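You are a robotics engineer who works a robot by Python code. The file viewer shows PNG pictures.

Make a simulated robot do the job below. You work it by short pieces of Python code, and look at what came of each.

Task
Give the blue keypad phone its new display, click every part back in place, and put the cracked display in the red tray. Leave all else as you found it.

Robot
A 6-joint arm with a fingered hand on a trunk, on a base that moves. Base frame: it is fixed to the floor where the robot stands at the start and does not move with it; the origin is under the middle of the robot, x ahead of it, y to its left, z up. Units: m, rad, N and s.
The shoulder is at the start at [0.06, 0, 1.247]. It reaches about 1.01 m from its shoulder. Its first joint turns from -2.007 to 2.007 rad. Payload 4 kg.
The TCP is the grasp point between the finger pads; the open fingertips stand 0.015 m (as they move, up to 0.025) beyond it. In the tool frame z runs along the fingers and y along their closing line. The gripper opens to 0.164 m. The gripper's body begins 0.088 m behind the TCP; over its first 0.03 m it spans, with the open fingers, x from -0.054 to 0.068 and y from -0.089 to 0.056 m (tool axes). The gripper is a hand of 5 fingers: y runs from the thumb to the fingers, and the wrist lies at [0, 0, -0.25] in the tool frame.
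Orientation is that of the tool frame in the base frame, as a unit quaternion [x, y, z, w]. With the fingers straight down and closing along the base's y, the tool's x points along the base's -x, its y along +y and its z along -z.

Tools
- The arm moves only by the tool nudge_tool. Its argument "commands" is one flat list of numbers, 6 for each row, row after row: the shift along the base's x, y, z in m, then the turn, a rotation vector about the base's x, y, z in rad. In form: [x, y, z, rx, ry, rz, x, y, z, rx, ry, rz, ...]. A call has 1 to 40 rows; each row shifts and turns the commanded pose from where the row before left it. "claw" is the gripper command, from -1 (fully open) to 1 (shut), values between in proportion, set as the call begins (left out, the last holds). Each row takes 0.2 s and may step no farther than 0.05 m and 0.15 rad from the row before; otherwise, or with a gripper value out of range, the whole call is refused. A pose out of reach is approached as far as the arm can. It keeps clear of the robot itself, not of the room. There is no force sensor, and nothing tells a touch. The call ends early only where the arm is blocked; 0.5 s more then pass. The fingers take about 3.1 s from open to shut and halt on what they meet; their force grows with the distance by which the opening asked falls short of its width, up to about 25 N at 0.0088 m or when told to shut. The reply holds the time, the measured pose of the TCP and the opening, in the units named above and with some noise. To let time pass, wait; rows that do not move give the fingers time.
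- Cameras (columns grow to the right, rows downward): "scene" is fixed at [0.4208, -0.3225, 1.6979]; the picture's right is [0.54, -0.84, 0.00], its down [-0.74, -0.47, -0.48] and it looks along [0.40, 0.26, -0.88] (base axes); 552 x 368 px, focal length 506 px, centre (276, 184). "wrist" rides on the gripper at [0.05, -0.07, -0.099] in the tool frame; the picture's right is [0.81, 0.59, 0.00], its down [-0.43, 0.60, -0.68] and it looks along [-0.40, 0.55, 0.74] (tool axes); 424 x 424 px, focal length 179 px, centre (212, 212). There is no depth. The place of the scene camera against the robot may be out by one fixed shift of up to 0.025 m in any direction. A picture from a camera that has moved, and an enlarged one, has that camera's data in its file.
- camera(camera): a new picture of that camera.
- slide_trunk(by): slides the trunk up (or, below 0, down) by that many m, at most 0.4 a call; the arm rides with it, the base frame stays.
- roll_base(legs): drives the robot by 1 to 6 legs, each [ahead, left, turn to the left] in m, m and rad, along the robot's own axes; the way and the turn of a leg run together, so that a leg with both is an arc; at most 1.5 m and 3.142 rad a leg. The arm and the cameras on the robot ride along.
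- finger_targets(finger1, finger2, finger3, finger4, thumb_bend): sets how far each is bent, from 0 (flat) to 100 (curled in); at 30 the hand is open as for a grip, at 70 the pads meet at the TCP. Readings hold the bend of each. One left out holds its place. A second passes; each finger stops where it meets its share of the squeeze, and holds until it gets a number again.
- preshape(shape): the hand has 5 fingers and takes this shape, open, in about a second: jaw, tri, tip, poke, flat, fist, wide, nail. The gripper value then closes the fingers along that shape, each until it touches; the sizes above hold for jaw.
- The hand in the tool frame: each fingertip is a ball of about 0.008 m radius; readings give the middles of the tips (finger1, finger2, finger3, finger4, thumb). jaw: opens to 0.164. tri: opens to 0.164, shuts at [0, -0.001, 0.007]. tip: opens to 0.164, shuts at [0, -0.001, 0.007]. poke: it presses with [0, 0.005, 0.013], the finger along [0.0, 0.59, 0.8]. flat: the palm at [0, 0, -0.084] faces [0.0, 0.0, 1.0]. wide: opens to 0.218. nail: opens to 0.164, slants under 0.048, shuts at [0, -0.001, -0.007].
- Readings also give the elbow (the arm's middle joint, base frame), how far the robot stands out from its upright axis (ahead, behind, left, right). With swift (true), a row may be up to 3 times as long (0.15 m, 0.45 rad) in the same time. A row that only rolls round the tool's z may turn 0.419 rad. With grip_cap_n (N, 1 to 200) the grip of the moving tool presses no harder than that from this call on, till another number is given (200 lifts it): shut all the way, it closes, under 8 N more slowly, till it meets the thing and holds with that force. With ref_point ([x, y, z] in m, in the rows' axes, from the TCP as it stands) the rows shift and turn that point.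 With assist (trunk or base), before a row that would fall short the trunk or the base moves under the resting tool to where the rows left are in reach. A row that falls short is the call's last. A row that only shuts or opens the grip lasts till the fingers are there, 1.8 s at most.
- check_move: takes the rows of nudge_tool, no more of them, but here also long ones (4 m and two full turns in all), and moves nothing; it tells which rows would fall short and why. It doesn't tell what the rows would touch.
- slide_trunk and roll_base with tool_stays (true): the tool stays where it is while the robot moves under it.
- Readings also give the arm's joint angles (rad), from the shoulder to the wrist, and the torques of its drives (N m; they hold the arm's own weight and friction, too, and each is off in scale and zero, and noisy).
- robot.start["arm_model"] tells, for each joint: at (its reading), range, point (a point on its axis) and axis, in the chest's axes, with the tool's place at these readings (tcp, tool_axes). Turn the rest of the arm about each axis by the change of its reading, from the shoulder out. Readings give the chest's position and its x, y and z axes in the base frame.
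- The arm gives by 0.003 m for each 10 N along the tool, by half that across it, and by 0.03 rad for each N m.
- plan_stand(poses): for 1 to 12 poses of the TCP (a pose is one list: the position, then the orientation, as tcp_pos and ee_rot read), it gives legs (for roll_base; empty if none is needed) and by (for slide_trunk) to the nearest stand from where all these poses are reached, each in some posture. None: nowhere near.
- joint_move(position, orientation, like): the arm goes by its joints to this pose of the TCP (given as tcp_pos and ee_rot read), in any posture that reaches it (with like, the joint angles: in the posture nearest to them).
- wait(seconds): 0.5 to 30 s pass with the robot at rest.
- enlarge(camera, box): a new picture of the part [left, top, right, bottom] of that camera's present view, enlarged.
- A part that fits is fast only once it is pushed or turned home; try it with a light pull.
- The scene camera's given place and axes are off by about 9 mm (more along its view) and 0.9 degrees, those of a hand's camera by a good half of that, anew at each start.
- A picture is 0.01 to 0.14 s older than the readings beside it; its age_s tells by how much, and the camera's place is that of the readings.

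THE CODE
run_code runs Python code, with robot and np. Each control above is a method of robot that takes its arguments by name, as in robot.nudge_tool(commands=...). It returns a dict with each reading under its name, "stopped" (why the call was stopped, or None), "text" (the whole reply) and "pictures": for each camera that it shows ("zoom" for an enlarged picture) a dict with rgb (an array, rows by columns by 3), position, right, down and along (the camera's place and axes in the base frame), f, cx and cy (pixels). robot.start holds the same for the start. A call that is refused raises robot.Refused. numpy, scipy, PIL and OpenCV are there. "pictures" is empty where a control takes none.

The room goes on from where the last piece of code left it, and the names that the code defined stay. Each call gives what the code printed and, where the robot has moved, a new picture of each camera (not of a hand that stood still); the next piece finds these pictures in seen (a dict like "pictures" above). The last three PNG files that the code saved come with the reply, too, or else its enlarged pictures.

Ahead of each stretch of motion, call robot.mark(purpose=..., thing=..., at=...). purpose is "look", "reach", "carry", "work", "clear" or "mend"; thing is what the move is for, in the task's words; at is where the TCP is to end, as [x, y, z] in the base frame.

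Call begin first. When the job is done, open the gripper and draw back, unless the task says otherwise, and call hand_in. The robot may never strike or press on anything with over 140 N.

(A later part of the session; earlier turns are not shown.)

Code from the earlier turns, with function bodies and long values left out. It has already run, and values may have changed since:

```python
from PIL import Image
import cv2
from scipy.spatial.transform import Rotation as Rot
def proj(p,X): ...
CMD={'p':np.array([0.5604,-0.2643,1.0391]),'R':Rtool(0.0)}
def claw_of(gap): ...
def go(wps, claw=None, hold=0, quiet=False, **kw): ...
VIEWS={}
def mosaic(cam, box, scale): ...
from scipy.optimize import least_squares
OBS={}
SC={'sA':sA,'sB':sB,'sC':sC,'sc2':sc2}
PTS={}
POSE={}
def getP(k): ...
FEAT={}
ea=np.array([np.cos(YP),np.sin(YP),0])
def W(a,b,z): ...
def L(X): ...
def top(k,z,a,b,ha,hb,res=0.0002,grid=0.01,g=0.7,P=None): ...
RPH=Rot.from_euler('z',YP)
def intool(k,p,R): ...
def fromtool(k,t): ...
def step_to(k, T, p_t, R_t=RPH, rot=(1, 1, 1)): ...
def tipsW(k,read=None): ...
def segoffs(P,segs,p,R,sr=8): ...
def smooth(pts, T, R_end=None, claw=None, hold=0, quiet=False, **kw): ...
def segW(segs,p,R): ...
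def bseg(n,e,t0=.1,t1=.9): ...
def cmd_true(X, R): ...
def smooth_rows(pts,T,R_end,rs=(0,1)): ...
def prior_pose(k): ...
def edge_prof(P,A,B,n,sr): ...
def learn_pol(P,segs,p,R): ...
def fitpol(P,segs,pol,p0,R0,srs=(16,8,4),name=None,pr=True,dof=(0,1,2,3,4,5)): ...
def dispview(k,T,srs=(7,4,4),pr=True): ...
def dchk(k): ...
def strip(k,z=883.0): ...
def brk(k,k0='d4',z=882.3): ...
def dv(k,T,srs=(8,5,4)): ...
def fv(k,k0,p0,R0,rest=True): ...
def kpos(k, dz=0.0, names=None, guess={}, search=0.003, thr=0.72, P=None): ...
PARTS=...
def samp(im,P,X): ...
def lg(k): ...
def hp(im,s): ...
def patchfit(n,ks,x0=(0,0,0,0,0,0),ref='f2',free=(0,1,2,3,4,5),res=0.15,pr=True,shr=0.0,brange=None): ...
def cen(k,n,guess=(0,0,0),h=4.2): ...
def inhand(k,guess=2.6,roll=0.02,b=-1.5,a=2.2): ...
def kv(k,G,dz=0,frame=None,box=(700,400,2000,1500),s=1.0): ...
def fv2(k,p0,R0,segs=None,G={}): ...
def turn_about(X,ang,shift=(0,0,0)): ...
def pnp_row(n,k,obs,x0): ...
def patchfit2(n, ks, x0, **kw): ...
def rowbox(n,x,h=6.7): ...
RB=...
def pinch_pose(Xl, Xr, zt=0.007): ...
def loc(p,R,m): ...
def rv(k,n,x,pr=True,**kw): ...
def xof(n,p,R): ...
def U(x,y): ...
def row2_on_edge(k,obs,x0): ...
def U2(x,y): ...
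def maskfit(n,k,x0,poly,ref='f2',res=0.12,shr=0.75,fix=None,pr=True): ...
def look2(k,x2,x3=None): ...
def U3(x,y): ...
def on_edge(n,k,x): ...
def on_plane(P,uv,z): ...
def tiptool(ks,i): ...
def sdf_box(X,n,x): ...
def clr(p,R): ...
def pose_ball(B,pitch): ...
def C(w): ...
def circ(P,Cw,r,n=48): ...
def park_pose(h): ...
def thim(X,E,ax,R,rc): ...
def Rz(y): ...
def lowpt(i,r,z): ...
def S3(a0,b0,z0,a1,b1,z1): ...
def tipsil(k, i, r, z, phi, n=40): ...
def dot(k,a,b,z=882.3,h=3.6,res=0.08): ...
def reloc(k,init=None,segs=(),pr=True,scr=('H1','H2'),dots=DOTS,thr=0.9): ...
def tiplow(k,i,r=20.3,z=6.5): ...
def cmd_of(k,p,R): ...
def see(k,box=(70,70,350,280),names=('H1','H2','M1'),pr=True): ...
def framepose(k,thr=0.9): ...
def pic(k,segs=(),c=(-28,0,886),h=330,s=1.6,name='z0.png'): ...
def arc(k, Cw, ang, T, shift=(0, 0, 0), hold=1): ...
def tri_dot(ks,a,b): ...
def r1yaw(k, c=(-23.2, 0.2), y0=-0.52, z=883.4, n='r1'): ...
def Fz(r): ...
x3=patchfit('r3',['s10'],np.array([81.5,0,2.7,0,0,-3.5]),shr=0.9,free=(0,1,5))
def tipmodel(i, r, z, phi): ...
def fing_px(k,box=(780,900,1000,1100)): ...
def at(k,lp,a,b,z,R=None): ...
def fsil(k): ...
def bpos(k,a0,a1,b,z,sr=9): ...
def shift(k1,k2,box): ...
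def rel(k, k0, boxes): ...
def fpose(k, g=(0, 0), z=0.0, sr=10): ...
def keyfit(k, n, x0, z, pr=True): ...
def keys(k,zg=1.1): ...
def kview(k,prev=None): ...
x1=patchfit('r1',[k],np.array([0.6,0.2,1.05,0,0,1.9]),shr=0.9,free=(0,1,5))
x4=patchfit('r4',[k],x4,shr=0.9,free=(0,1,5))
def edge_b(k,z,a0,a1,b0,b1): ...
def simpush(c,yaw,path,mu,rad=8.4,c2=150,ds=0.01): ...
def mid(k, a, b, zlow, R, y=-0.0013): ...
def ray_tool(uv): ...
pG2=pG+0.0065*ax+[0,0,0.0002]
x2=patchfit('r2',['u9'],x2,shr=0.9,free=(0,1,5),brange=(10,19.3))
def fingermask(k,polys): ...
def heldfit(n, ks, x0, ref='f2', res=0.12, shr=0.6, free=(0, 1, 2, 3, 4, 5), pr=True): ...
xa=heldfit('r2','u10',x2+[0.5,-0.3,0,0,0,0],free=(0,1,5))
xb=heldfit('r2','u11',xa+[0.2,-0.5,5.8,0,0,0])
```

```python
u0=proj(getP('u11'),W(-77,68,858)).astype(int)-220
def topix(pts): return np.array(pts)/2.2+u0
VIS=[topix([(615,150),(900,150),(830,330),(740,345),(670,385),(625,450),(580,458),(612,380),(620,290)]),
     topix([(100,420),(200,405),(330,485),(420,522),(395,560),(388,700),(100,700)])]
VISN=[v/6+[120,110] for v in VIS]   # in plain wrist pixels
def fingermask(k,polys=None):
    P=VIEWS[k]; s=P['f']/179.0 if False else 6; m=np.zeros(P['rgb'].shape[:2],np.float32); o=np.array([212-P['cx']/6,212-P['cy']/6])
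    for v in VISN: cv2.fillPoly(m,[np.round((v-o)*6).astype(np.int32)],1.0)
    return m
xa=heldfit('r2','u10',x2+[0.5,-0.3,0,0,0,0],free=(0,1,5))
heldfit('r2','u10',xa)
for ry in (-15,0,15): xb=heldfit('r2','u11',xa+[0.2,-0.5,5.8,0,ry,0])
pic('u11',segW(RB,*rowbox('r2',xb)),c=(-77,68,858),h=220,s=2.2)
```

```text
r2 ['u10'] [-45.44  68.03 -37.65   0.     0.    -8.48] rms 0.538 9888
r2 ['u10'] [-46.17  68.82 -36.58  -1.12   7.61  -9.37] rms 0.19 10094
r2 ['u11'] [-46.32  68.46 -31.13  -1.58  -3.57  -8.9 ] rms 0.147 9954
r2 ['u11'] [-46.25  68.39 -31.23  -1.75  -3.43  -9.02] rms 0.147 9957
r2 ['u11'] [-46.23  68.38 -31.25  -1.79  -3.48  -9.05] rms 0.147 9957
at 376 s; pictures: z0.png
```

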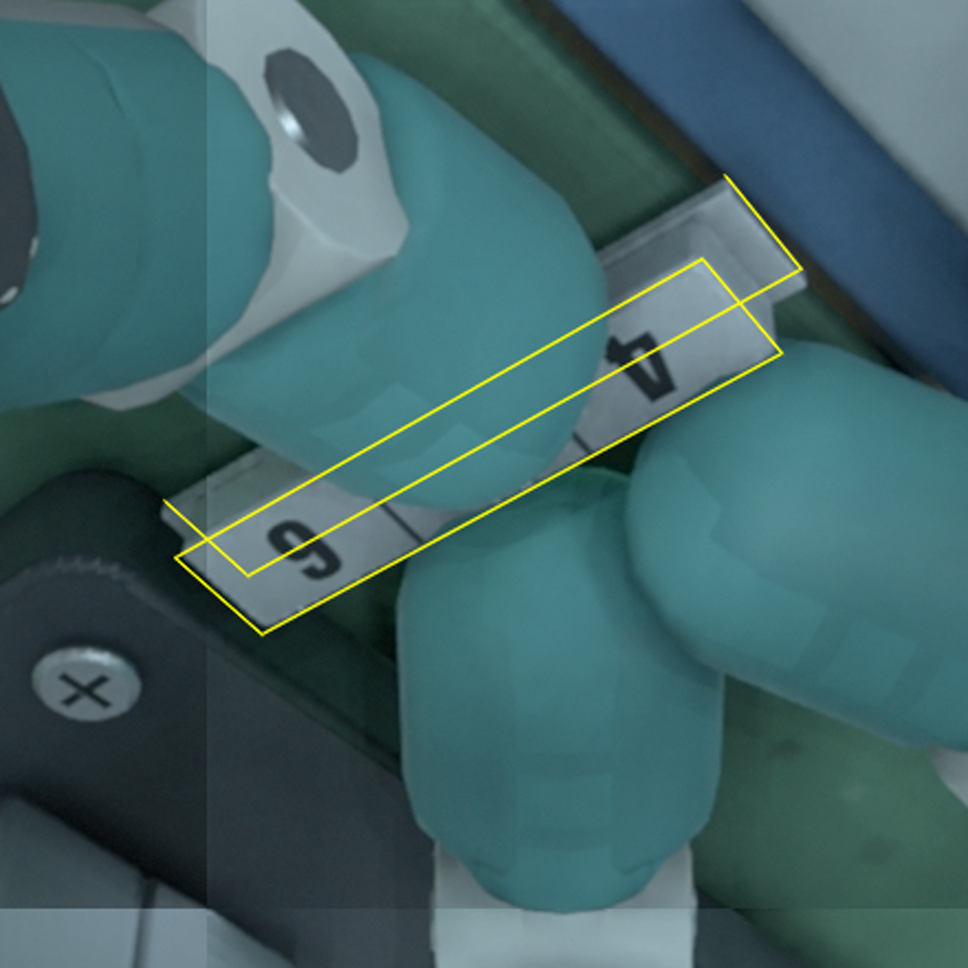

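```python
T2=intool('u11',*rowbox('r2',xb))
pC,RC=step_to('u11',T2,W(-36.0,0,902),RPH,rot=(0,0,1))
robot.mark(purpose='carry',thing='key row 4 5 6',at=list(pC+[0.003,0,-0.009]))
p0=CMD['p']
smooth([p0+[0,0,0.025],p0+[0.004,-0.004,0.047],pC+[-0.004,0.008,0.008],pC],3.0,R_end=RC,hold=1)
see('u12',box=(110,110,320,320),names=('H1','H2','H3','N1')); print(tipsW('u12'), 'lowest',L(POSE['u12'][0])[2]-4.8)
def xof(n,p,R):
    a,b,z,_,_=PARTS[n]; return np.r_[L(p)-[a,b,z],(RPH.inv()*R).as_rotvec()*100]
xb=xof('r2',*fromtool('u12',T2)); print('pred',np.round(xb,2)); xb=heldfit('r2','u12',xb)
pic('u12',segW(RB,*rowbox('r2',xb)),c=(-33,0,895),h=420,s=1.3)
```

```text
t 378.9 tcp [0.6414, -0.0055, 0.904] rot [0.642, 0.766, -0.002, -0.002] gap 0.006 stopped None
 tips [[0.1019, -0.0332, -0.0026], [0.0076, 0.01, -0.0067], [-0.0075, 0.0101, -0.0068], [-0.0927, -0.0299, 0.0035], [0.0001, -0.0115, -0.0065]] bend [15.0, 73.0, 73.0, 23.0, 63.0]
 q [0.012, 0.606, 0.0, 2.145, 0.0, 0.394, -0.188] tau [0.21, -18.91, -0.54, -4.53, -0.17, -0.03, 0.18] chest [0.1604, 0.0009, 1.2474] base [0.1594, 0.001, 0.001]
 cmd [ 0.6428 -0.0056  0.9049] err mm [-1.4  0.1 -0.9] rot err [-0.0005  0.0056 -0.0057]
u12 t 378.9 tcp [-37.68   8.83 904.27] err [ 0.35  0.6  -0.04] rot [ 0.     -0.     -0.0001] ['H2'] [15.0, 73.0, 73.0, 23.0, 63.0] [0.21, -18.91, -0.54, -4.53, -0.17, -0.03, 0.18]
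[[-66.98 108.76 902.8 ]
 [-24.81  13.99 906.6 ]
 [-24.88  -1.11 906.69]
 [-65.88 -85.86 896.57]
 [-46.39   6.73 906.52]] lowest 899.47
pred [-3.12 -0.13 12.82 -1.71 -3.12 -1.  ]
r2 ['u12'] [-3.41  0.03 12.92 -1.4  -4.63 -0.71] rms 0.129 9922
at 379 s; pictures: scene, wrist, z0.png
```

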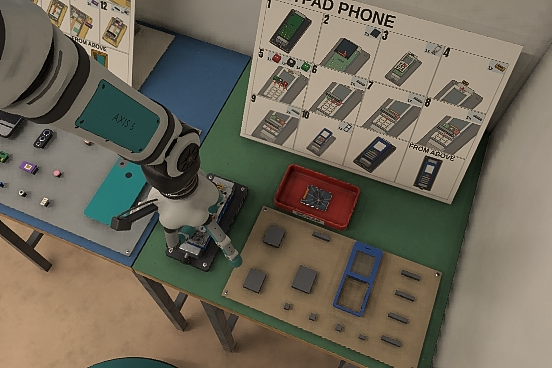

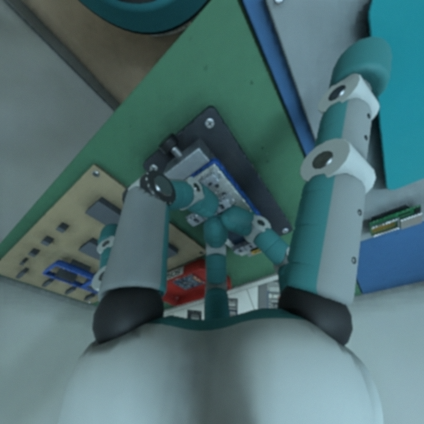

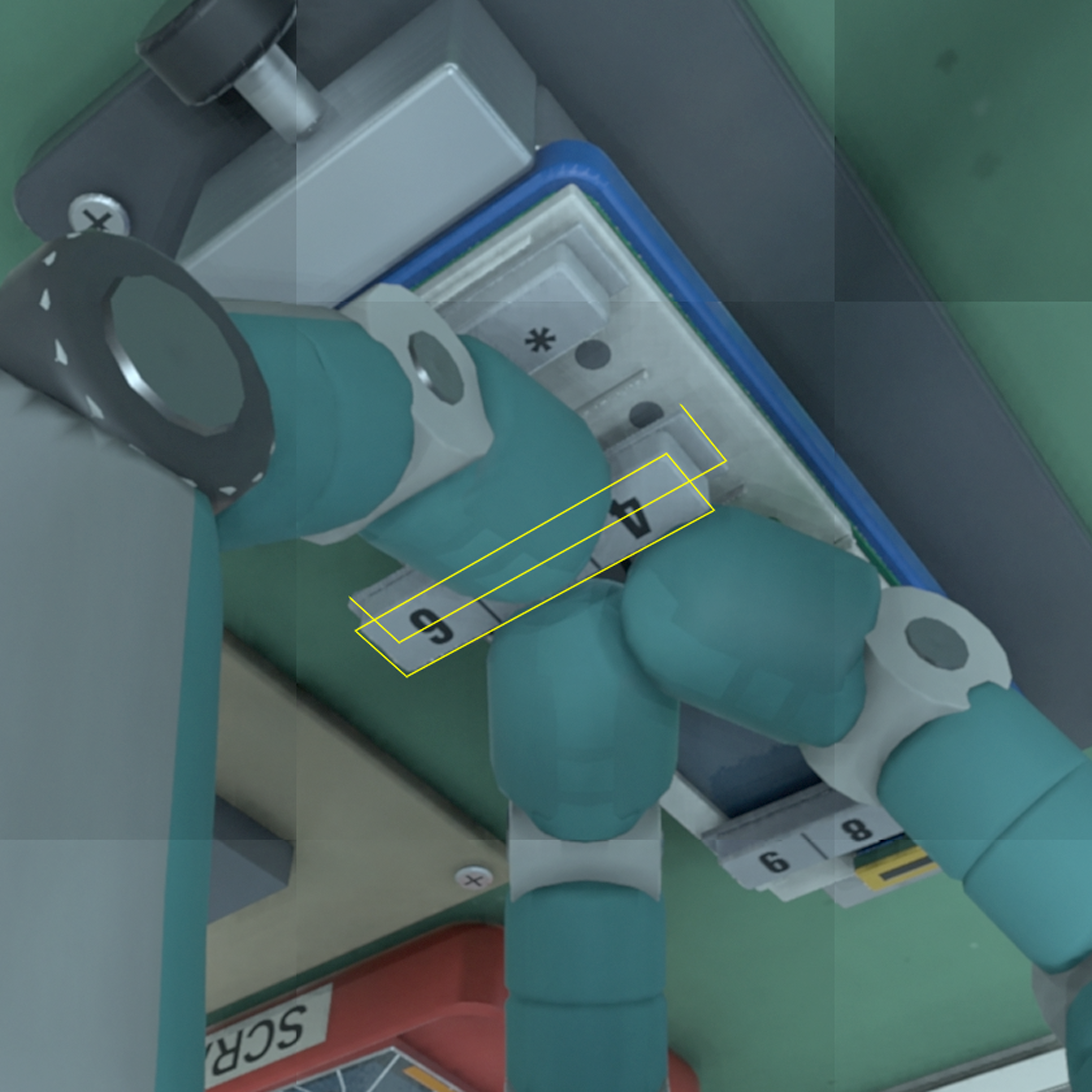

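```python
T2=intool('u12',*rowbox('r2',xb))
pD,RD=step_to('u12',T2,W(-36.6,0,893.5),RPH,rot=(0.5,0.0,1))
robot.mark(purpose='carry',thing='key row 4 5 6',at=list(pD+0.0037*ea))
smooth([pD],1.4,R_end=RD,hold=1,quiet=True)
def held(k,n='r2',T=None,box=(110,110,320,320),names=('H1','H2','H3','M2')):
    see(k,box=box,names=names); print(tipsW(k)[[1,2,4]].tolist(), 'lowest',round(L(POSE[k][0])[2]-4.8,2))
    x=xof(n,*fromtool(k,T)); print('pred',np.round(x,2)); return heldfit(n,k,x)
xb=held('u13',T=T2)
pic('u13',segW(RB,*rowbox('r2',xb)),c=(-33,0,890),h=350,s=1.5)
def scn(k,z=889,a=-20,b=0,ha=50,hb=40,name='z1.png',box=(178,175,238,255)):
    SC[k]=mosaic('scene',box,6); Image.fromarray(top(k,z,a,b,ha,hb,res=0.0001,grid=0.01)).save(name)
scn('m10')
```

```text
u13 t 380.6 tcp [-38.16   8.87 896.81] err [-0.38  0.47 -0.18] rot [ 0.  0. -0.] ['H2'] [15.0, 73.0, 73.0, 23.0, 63.0] [0.28, -19.11, -0.61, -4.62, -0.1, 0.05, 0.18]
[[-25.36, 14.13, 899.26], [-25.3, -0.97, 899.32], [-46.88, 6.68, 898.97]] lowest 892.01
pred [-3.79  0.08  5.45 -1.18 -5.51  0.12]
r2 ['u13'] [-3.72  0.14  5.41 -3.55 -3.65  1.53] rms 0.134 10134
at 381 s; pictures: scene, wrist, z0.png, z1.png
```

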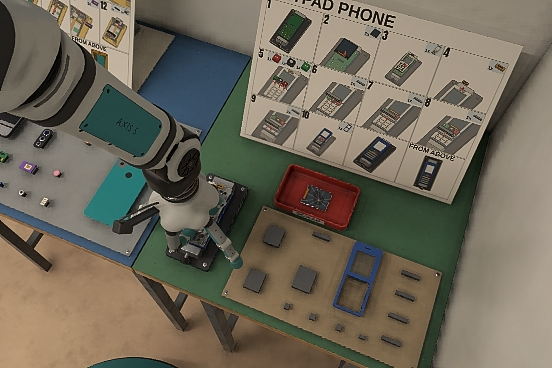

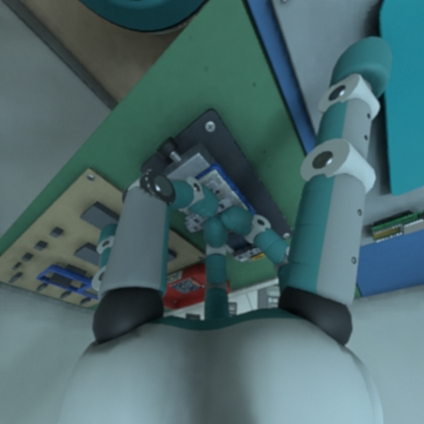

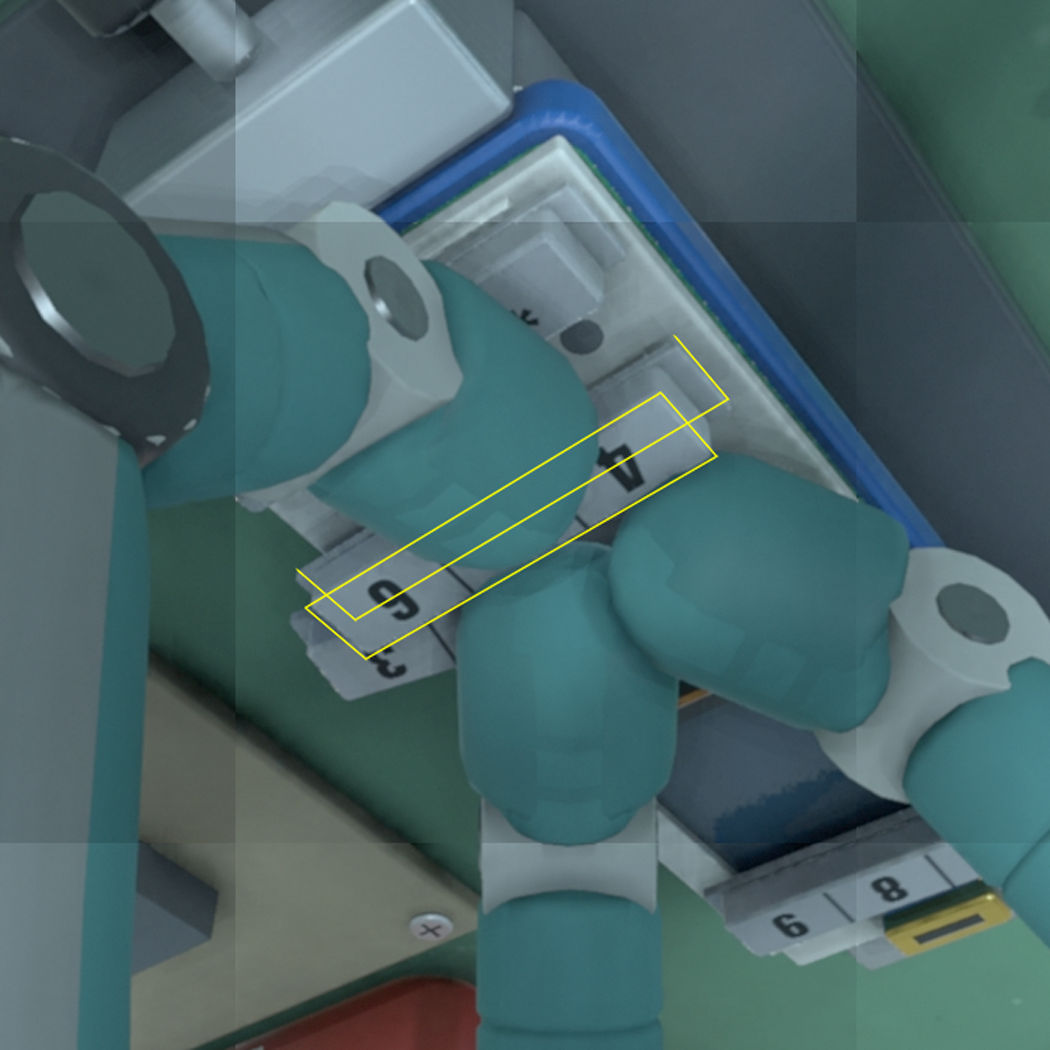

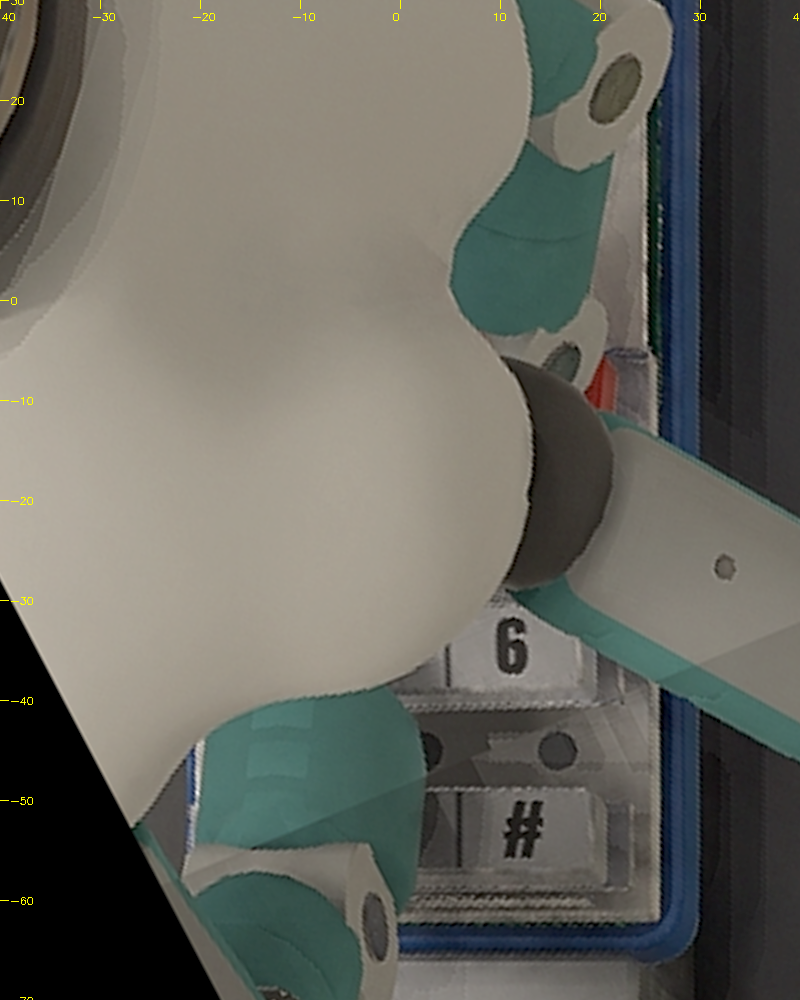

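```python
robot.mark(purpose='work',thing='key row 1 2 3',at=list(CMD['p']+0.0047*ea+[0,0,-0.0008]))
p0=CMD['p']
smooth([p0+0.0008*ea+[0,0,-0.0007],p0+0.0046*ea+[0,0,-0.0008]],2.0,hold=1,quiet=True)
xb=held('u14',T=T2)
x1=heldfit('r1','u14',[-0.3,-10,0.3,0,0,-3],free=(0,1,5)) if False else x1
pic('u14',segW(RB[:4],*rowbox('r2',xb))+segW(RB[:4],*rowbox('r1',[0,-10,0,0,0,0])),c=(-33,0,890),h=350,s=1.5)
scn('m11',z=893)
```

```text
u14 t 382.9 tcp [-33.52   8.68 895.97] err [0.38 0.29 0.03] rot [ 0. -0. -0.] ['H2'] [15.0, 73.0, 73.0, 23.0, 63.0] [0.28, -19.57, -0.38, -4.66, -0.09, -0.07, 0.12]
[[-20.2, 13.54, 898.05], [-20.62, -1.16, 898.32], [-42.21, 6.47, 898.19]] lowest 891.17
pred [ 0.85 -0.09  4.54 -0.54 -4.72  0.24]
r2 ['u14'] [ 0.56 -0.03  2.97  6.63 -5.66  2.23] rms 0.137 9000
at 383 s; pictures: scene, wrist, z0.png, z1.png
```

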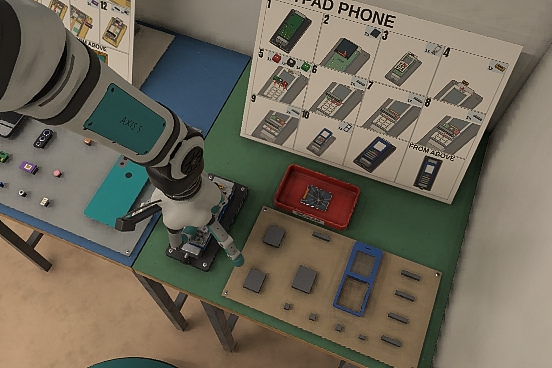

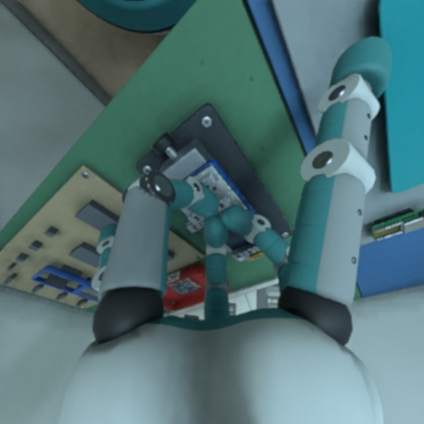

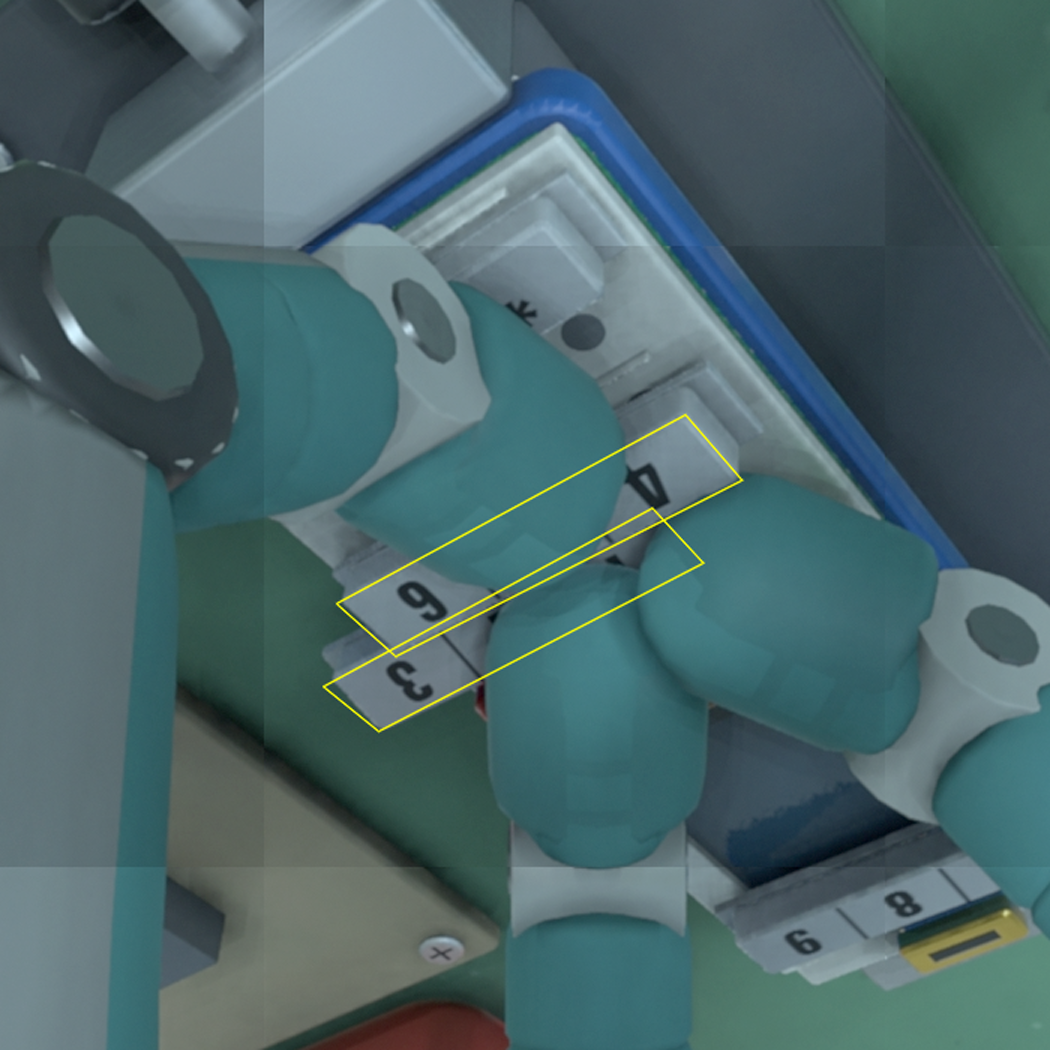

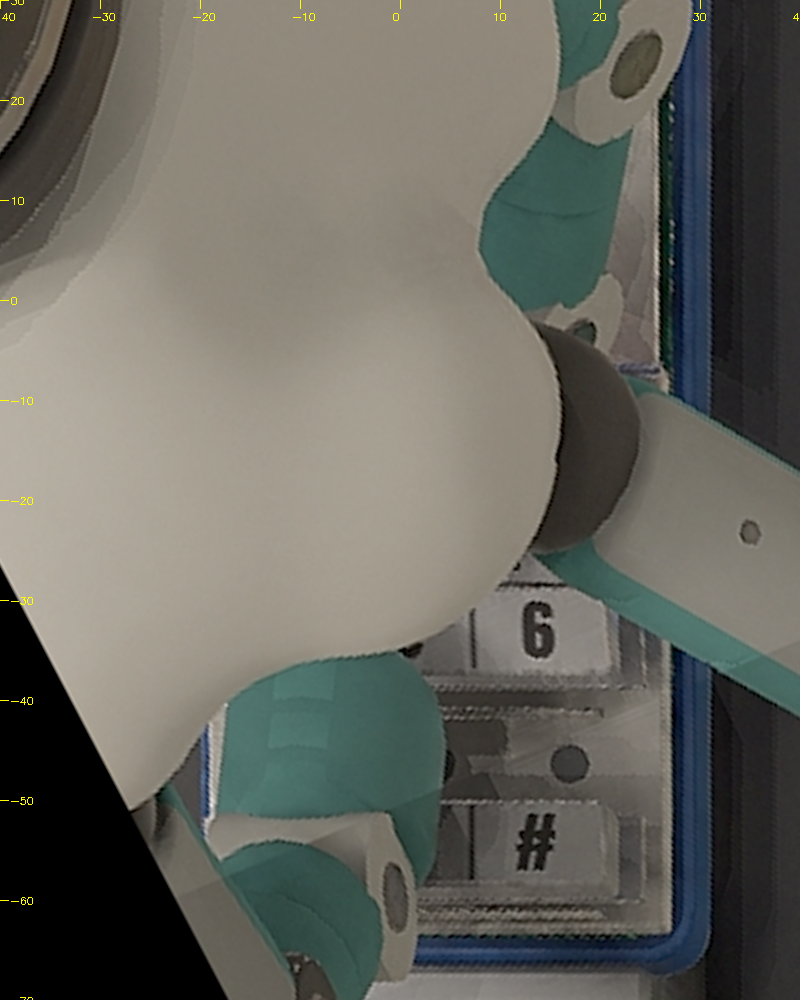

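```python
robot.mark(purpose='carry',thing='key row 4 5 6',at=list(CMD['p']-0.0007*ea))
go([(CMD['p']-0.0008*ea,None,0.0004)],hold=1,quiet=True)
robot.mark(purpose='clear',thing='key row 4 5 6',at=list(CMD['p']+[0,0,0.008]))
go([],claw=claw_of(0.020),hold=3,quiet=True)
smooth([CMD['p']+[0,0,0.008]],1.0,hold=1,quiet=True,grip_cap_n=25)
see('u15',box=(110,110,320,320),names=('H1','H2','H3','M2')); print(tipsW('u15')[[1,2,4]].tolist(), 'lowest',round(L(POSE['u15'][0])[2]-4.8,2))
Image.fromarray(top('u15',890.1,-25,0,45,40,res=0.0001,grid=0.01)).save('z0.png')
scn('m12',z=890.1)
```

```text
u15 t 386.9 tcp [-34.15   8.79 902.81] err [1.12 0.39 0.11] rot [ 0.0001 -0.0001  0.0036] ['H2', 'M2'] [10.0, 71.0, 71.0, 0.0, 59.0] [-0.41, -19.56, -0.66, -5.23, -0.1, 0.12, 0.19]
[[-17.16, 17.91, 905.11], [-16.81, -3.29, 905.52], [-48.93, 5.83, 906.65]] lowest 898.01
at 387 s; pictures: scene, wrist, z0.png, z1.png
```

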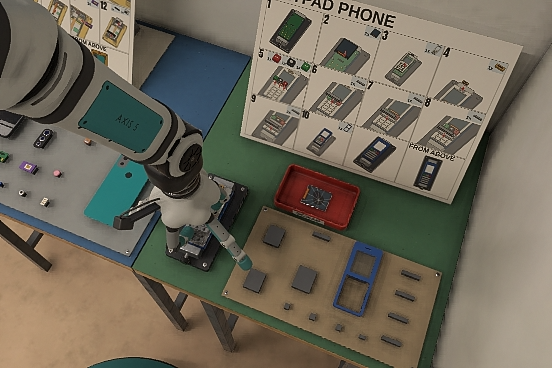

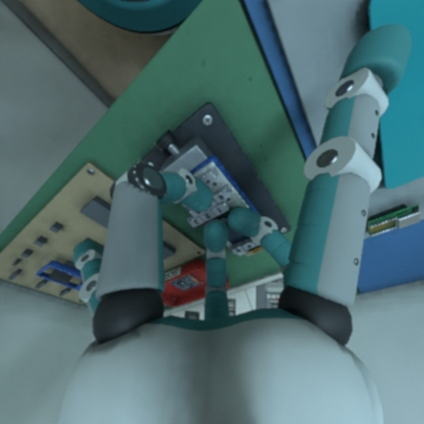

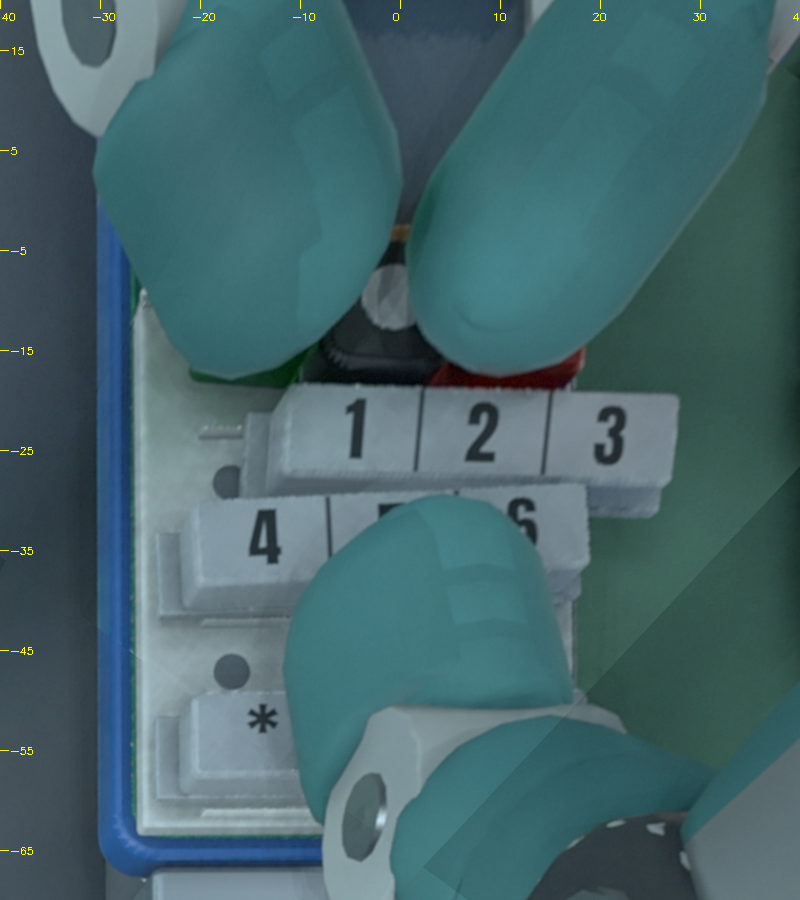

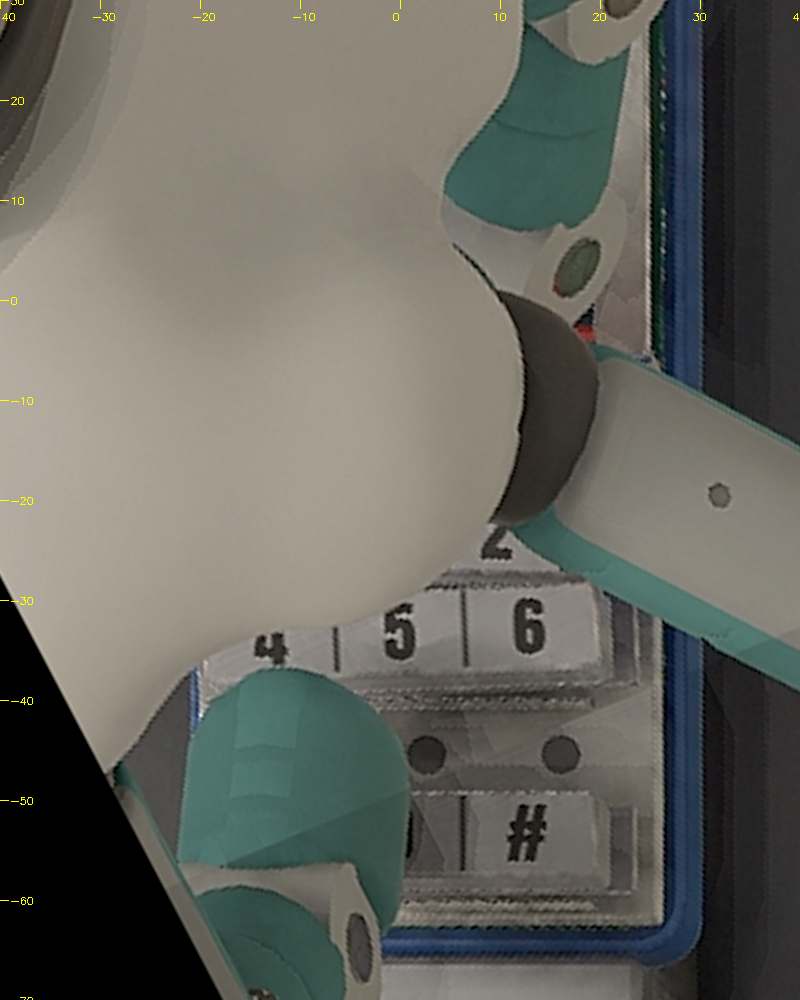

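```python
k='u15'
x2=patchfit('r2',[k],[0,0,1.1,0,0,4],shr=0.9,free=(0,1,5),brange=(8,19.3))
x1=patchfit('r1',[k],[0,-8,0,0,0,-3],shr=0.9,free=(0,1,5)); patchfit('r1',[k],x1,shr=0.9)
x3=patchfit('r3',['s32'],x3,shr=0.9,free=(0,1,5))
R3=Rz(-np.pi/2+x3[5]*0.01)
pE=mid(k,-42.9+x3[0],x3[1],896,R3,y=-0.0009)
robot.mark(purpose='reach',thing='key row 7 8 9',at=list(pE+[0,0,-0.007]))
smooth([0.5*(CMD['p']+pE)+[0,0,0.005],pE+[0,0,0.003]-0.004*ea,pE],2.0,R_end=R3,hold=1,quiet=True)
see('u16',box=(90,70,320,320),names=('H1','H2','H3','M2')); print(tipsW('u16')[[1,2,4]].tolist(), 'lowest',round(L(POSE['u16'][0])[2]-4.8,2))
Image.fromarray(top('u16',890.1,0,0,65,45,res=0.00012,grid=0.01)).save('z0.png')
scn('m13',z=890.1)
```

```text
r2 ['u15'] [-0.31  0.61  1.1   0.    0.    4.63] rms 0.12
r1 ['u15'] [ 0.32 -8.91  0.    0.    0.   -3.51] rms 0.39
r1 ['u15'] [  0.55  -9.11  -0.36  -0.37 -12.57  -2.69] rms 0.19
r3 ['s32'] [79.38 -0.19  2.7   0.    0.   -1.9 ] rms 0.42
no features
u16 t 389.2 tcp [ 34.83   0.66 901.01] err [0. 0. 0.] rot [0. 0. 0.] [] [10.0, 71.0, 71.0, 0.0, 59.0] [-0.12, -21.99, -0.55, -5.75, -0.12, 0.0, 0.18]
[[52.02, 9.42, 903.22], [51.91, -11.78, 903.81], [20.0, -1.95, 904.89]] lowest 896.21
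at 389 s; pictures: scene, wrist, z0.png, z1.png
```

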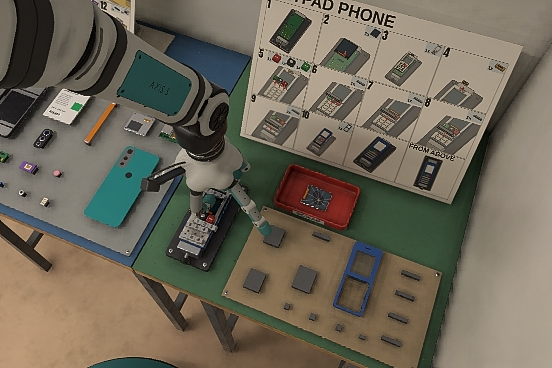

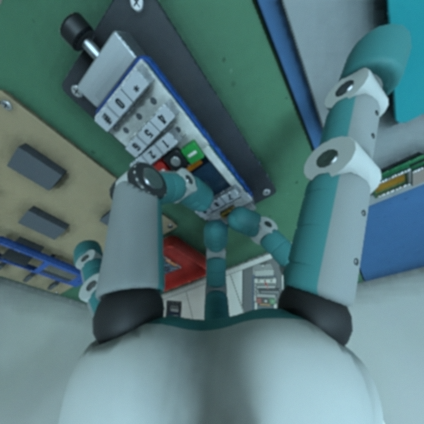

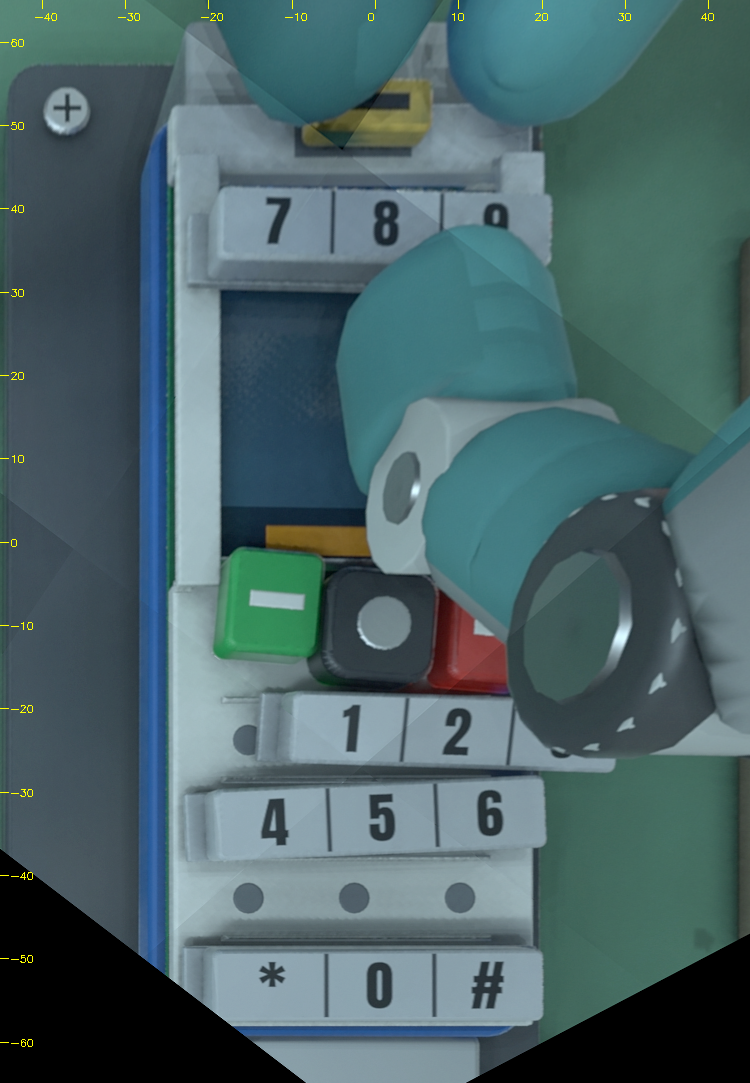

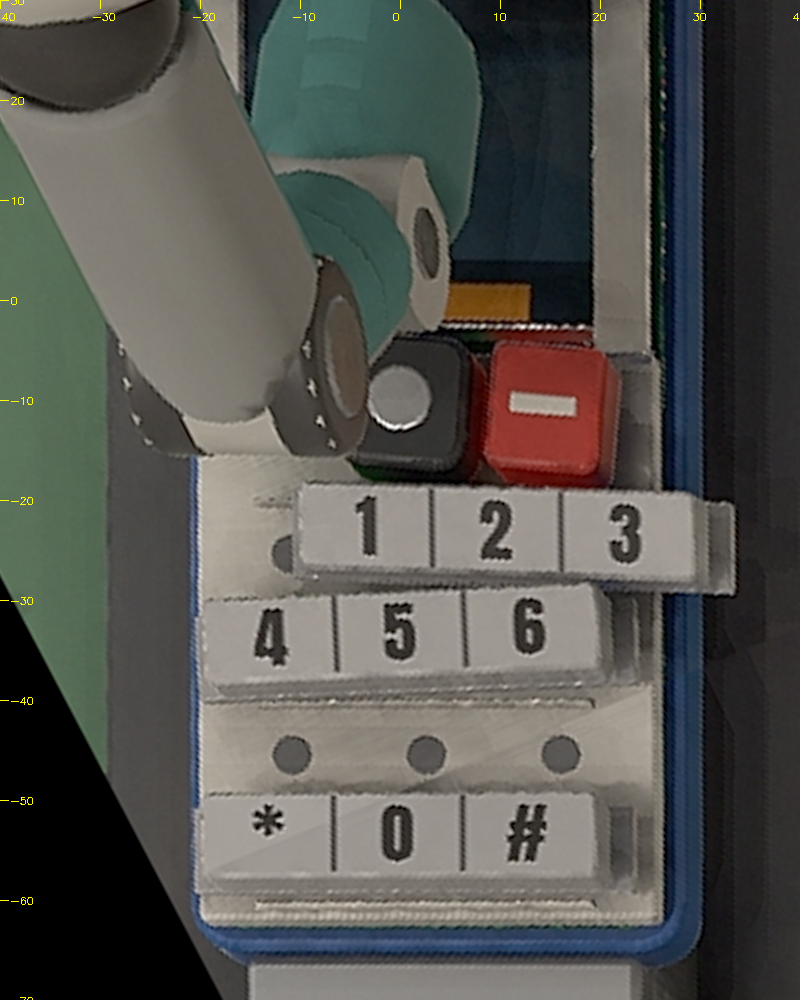

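```python
PTS['H4']=W(79.24,33.16,856.44); FEAT['H4']=FEAT['H2']
HN=('H1','H2','H3','H4','M2','M1')
see('u16',box=(0,0,320,320),names=HN); print(tipsW('u16')[[1,2,4]].tolist(), 'lowest',round(L(POSE['u16'][0])[2]-4.8,2))
print({n:np.round(proj(getP('u16'),PTS[n])-OBS['u16'][n],1).tolist() for n in OBS['u16']})
x3=patchfit('r3',['u16'],x3,shr=0.9,free=(0,1,5),brange=(-4,19.3))
x2=patchfit('r2',['u16','m13'],x2,shr=0.9); x4=patchfit('r4',['u16','m13'],x4,shr=0.9); x1=patchfit('r1',['u16','m13'],x1,shr=0.9,brange=(-5,19.3))
print(framepose('u16'))
```

```text
u16 t 389.2 tcp [ 35.04   2.51 901.11] err [0.21 1.85 0.1 ] rot [-0.0003  0.0011  0.0034] ['H1', 'H4'] [10.0, 71.0, 71.0, 0.0, 59.0] [-0.12, -21.99, -0.55, -5.75, -0.12, 0.0, 0.18]
[[52.2, 11.33, 903.29], [52.16, -9.87, 903.89], [20.22, -0.15, 905.01]] lowest 896.31
{'H1': [-0.1, 0.2], 'H4': [0.2, -0.3]}
r3 ['u16'] [80.3   1.14  2.7   0.    0.   -1.69] rms 0.18
r2 ['u16', 'm13'] [-0.04  0.27  0.31 -1.43 -0.95  4.58] rms 0.24
r4 ['u16', 'm13'] [-0.04  0.44  0.33 -1.47 -0.44  0.59] rms 0.26
r1 ['u16', 'm13'] [  0.33  -9.13  -0.37  -0.97 -13.8   -2.86] rms 0.21
(array([0.17 , 0.625, 0.005]), 3, array([-42.9 ,   0.  ,   0.17,   0.42]))
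at 389 s; pictures: 5022_zoom.png, 5023_zoom.png, 5024_zoom.png
```

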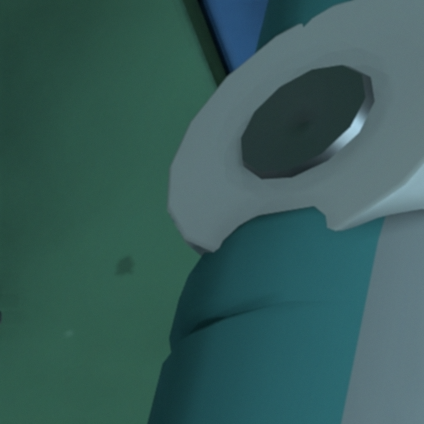

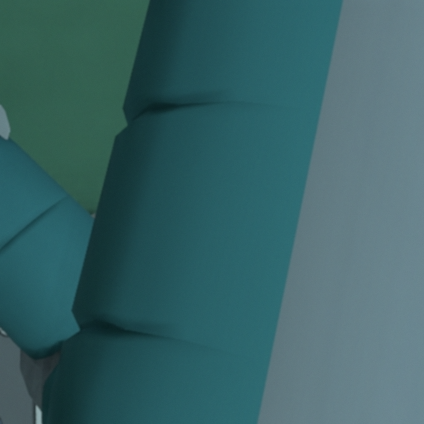

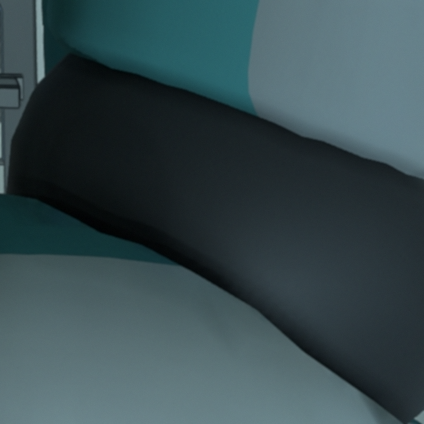

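```python
k='u16'
pG=mid(k,-42.9+x3[0],x3[1],888.2,R3,y=-0.0009)
robot.mark(purpose='reach',thing='key row 7 8 9',at=list(pG))
smooth([pG+[0,0,0.003],pG],1.2,hold=1,quiet=True)
see('u17',box=(40,40,320,320),names=HN); print(tipsW('u17')[[1,2,4]].tolist(), 'lowest',round(L(POSE['u17'][0])[2]-4.8,2))
x3=patchfit('r3',['u17'],x3,shr=0.9,free=(0,1,5),brange=(6,19.3))
pic('u17',segW(RB,*rowbox('r3',x3)),c=(37,0,890),h=350,s=1.5)
```

```text
u17 t 390.7 tcp [ 36.     3.75 893.64] err [0.69 1.46 0.1 ] rot [-0.0003  0.001   0.0029] ['H1', 'H4'] [10.0, 71.0, 71.0, 0.0, 59.0] [0.18, -21.86, -0.54, -6.02, -0.13, -0.01, 0.15]
[[53.17, 12.57, 895.83], [53.11, -8.63, 896.46], [21.18, 1.11, 897.52]] lowest 888.84
r3 ['u17'] [80.21  1.23  2.7   0.    0.   -2.2 ] rms 0.12
at 391 s; pictures: scene, wrist, z0.png
```

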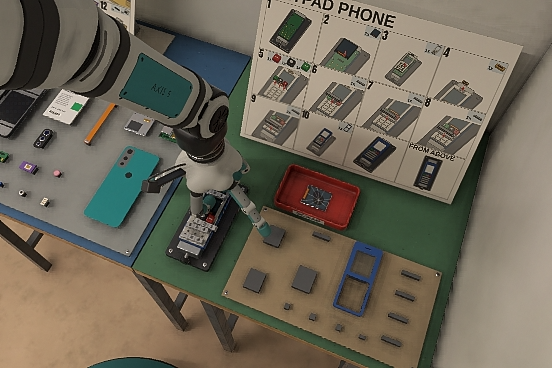

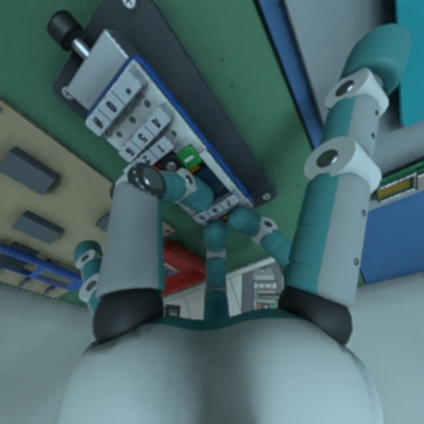

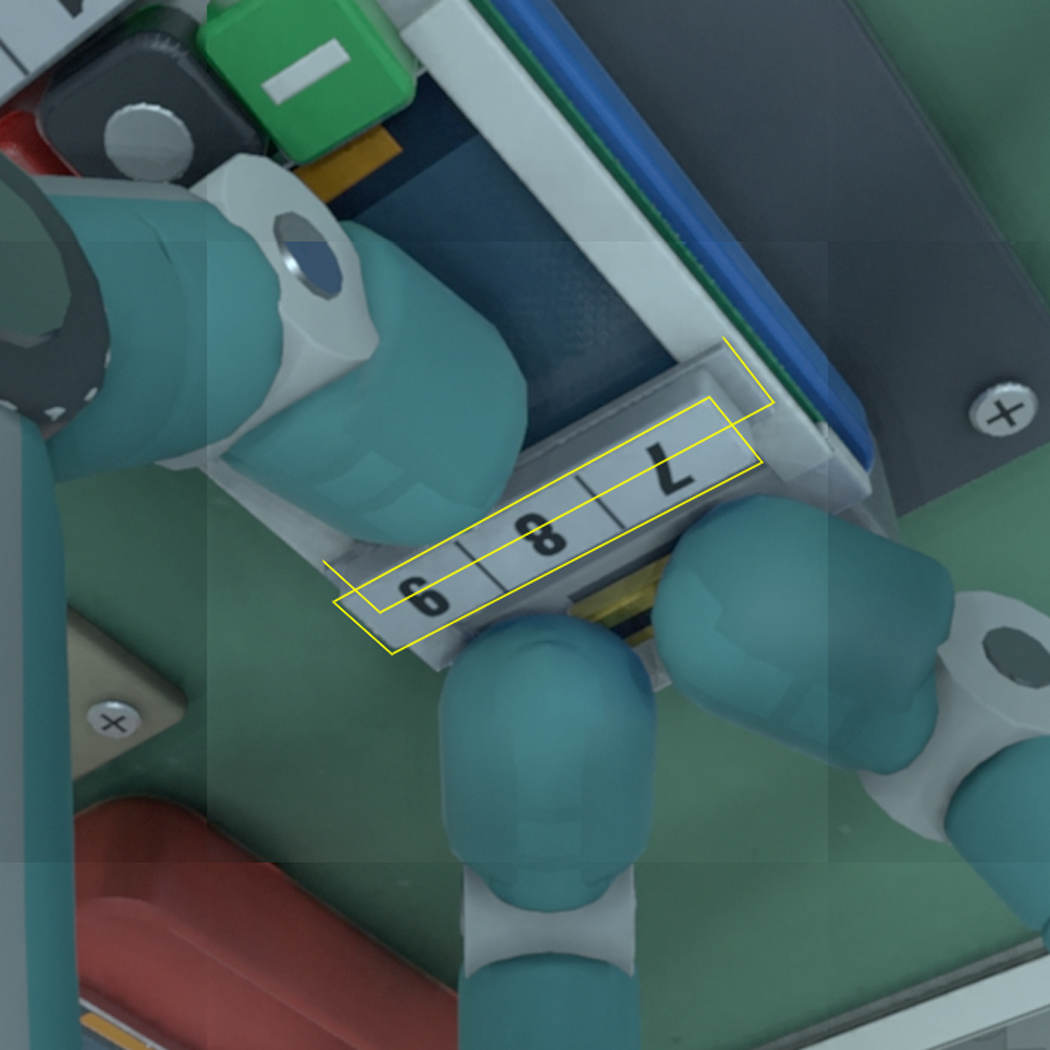

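```python
r=go([],claw=1,hold=7,grip_cap_n=5,quiet=True); print(r['fingertips'],r['finger_gap'])
T3=intool('u17',*rowbox('r3',x3))
robot.mark(purpose='carry',thing='key row 7 8 9',at=list(CMD['p']+[0,0,0.012]))
smooth([CMD['p']+[0,0,0.012]],1.2,hold=1,quiet=True)
VISN0=VISN
VISN=[VISN0[0]+[2,-1],VISN0[1]+[0.5,-0.3]]
xb=held('u18','r3',T3,box=(40,40,320,320),names=HN)
pic('u18',segW(RB,*rowbox('r3',xb)),c=(37,0,902),h=250,s=2)
```

```text
[[0.0951, -0.0299, 0.0021], [0.0072, 0.0097, -0.0067], [-0.0072, 0.0104, -0.0061], [-0.0937, -0.0315, 0.0019], [0.0001, -0.011, -0.0066]] 0.0056
u18 t 394.5 tcp [ 36.08   4.1  904.97] err [ 0.96  2.03 -0.07] rot [-0.0002  0.0009  0.003 ] ['H1', 'H4'] [23.0, 73.0, 73.0, 24.0, 63.0] [0.02, -21.6, -0.6, -6.2, -0.15, 0.14, 0.21]
[[48.67, 8.79, 907.29], [49.12, -5.62, 906.71], [27.85, 2.04, 907.31]] lowest 900.17
pred [80.28  1.58 14.03  0.01 -0.01 -2.19]
r3 ['u18'] [81.1   1.01 12.79 -0.53  9.96 -1.22] rms 0.342 9280
at 395 s; pictures: scene, wrist, z0.png
```

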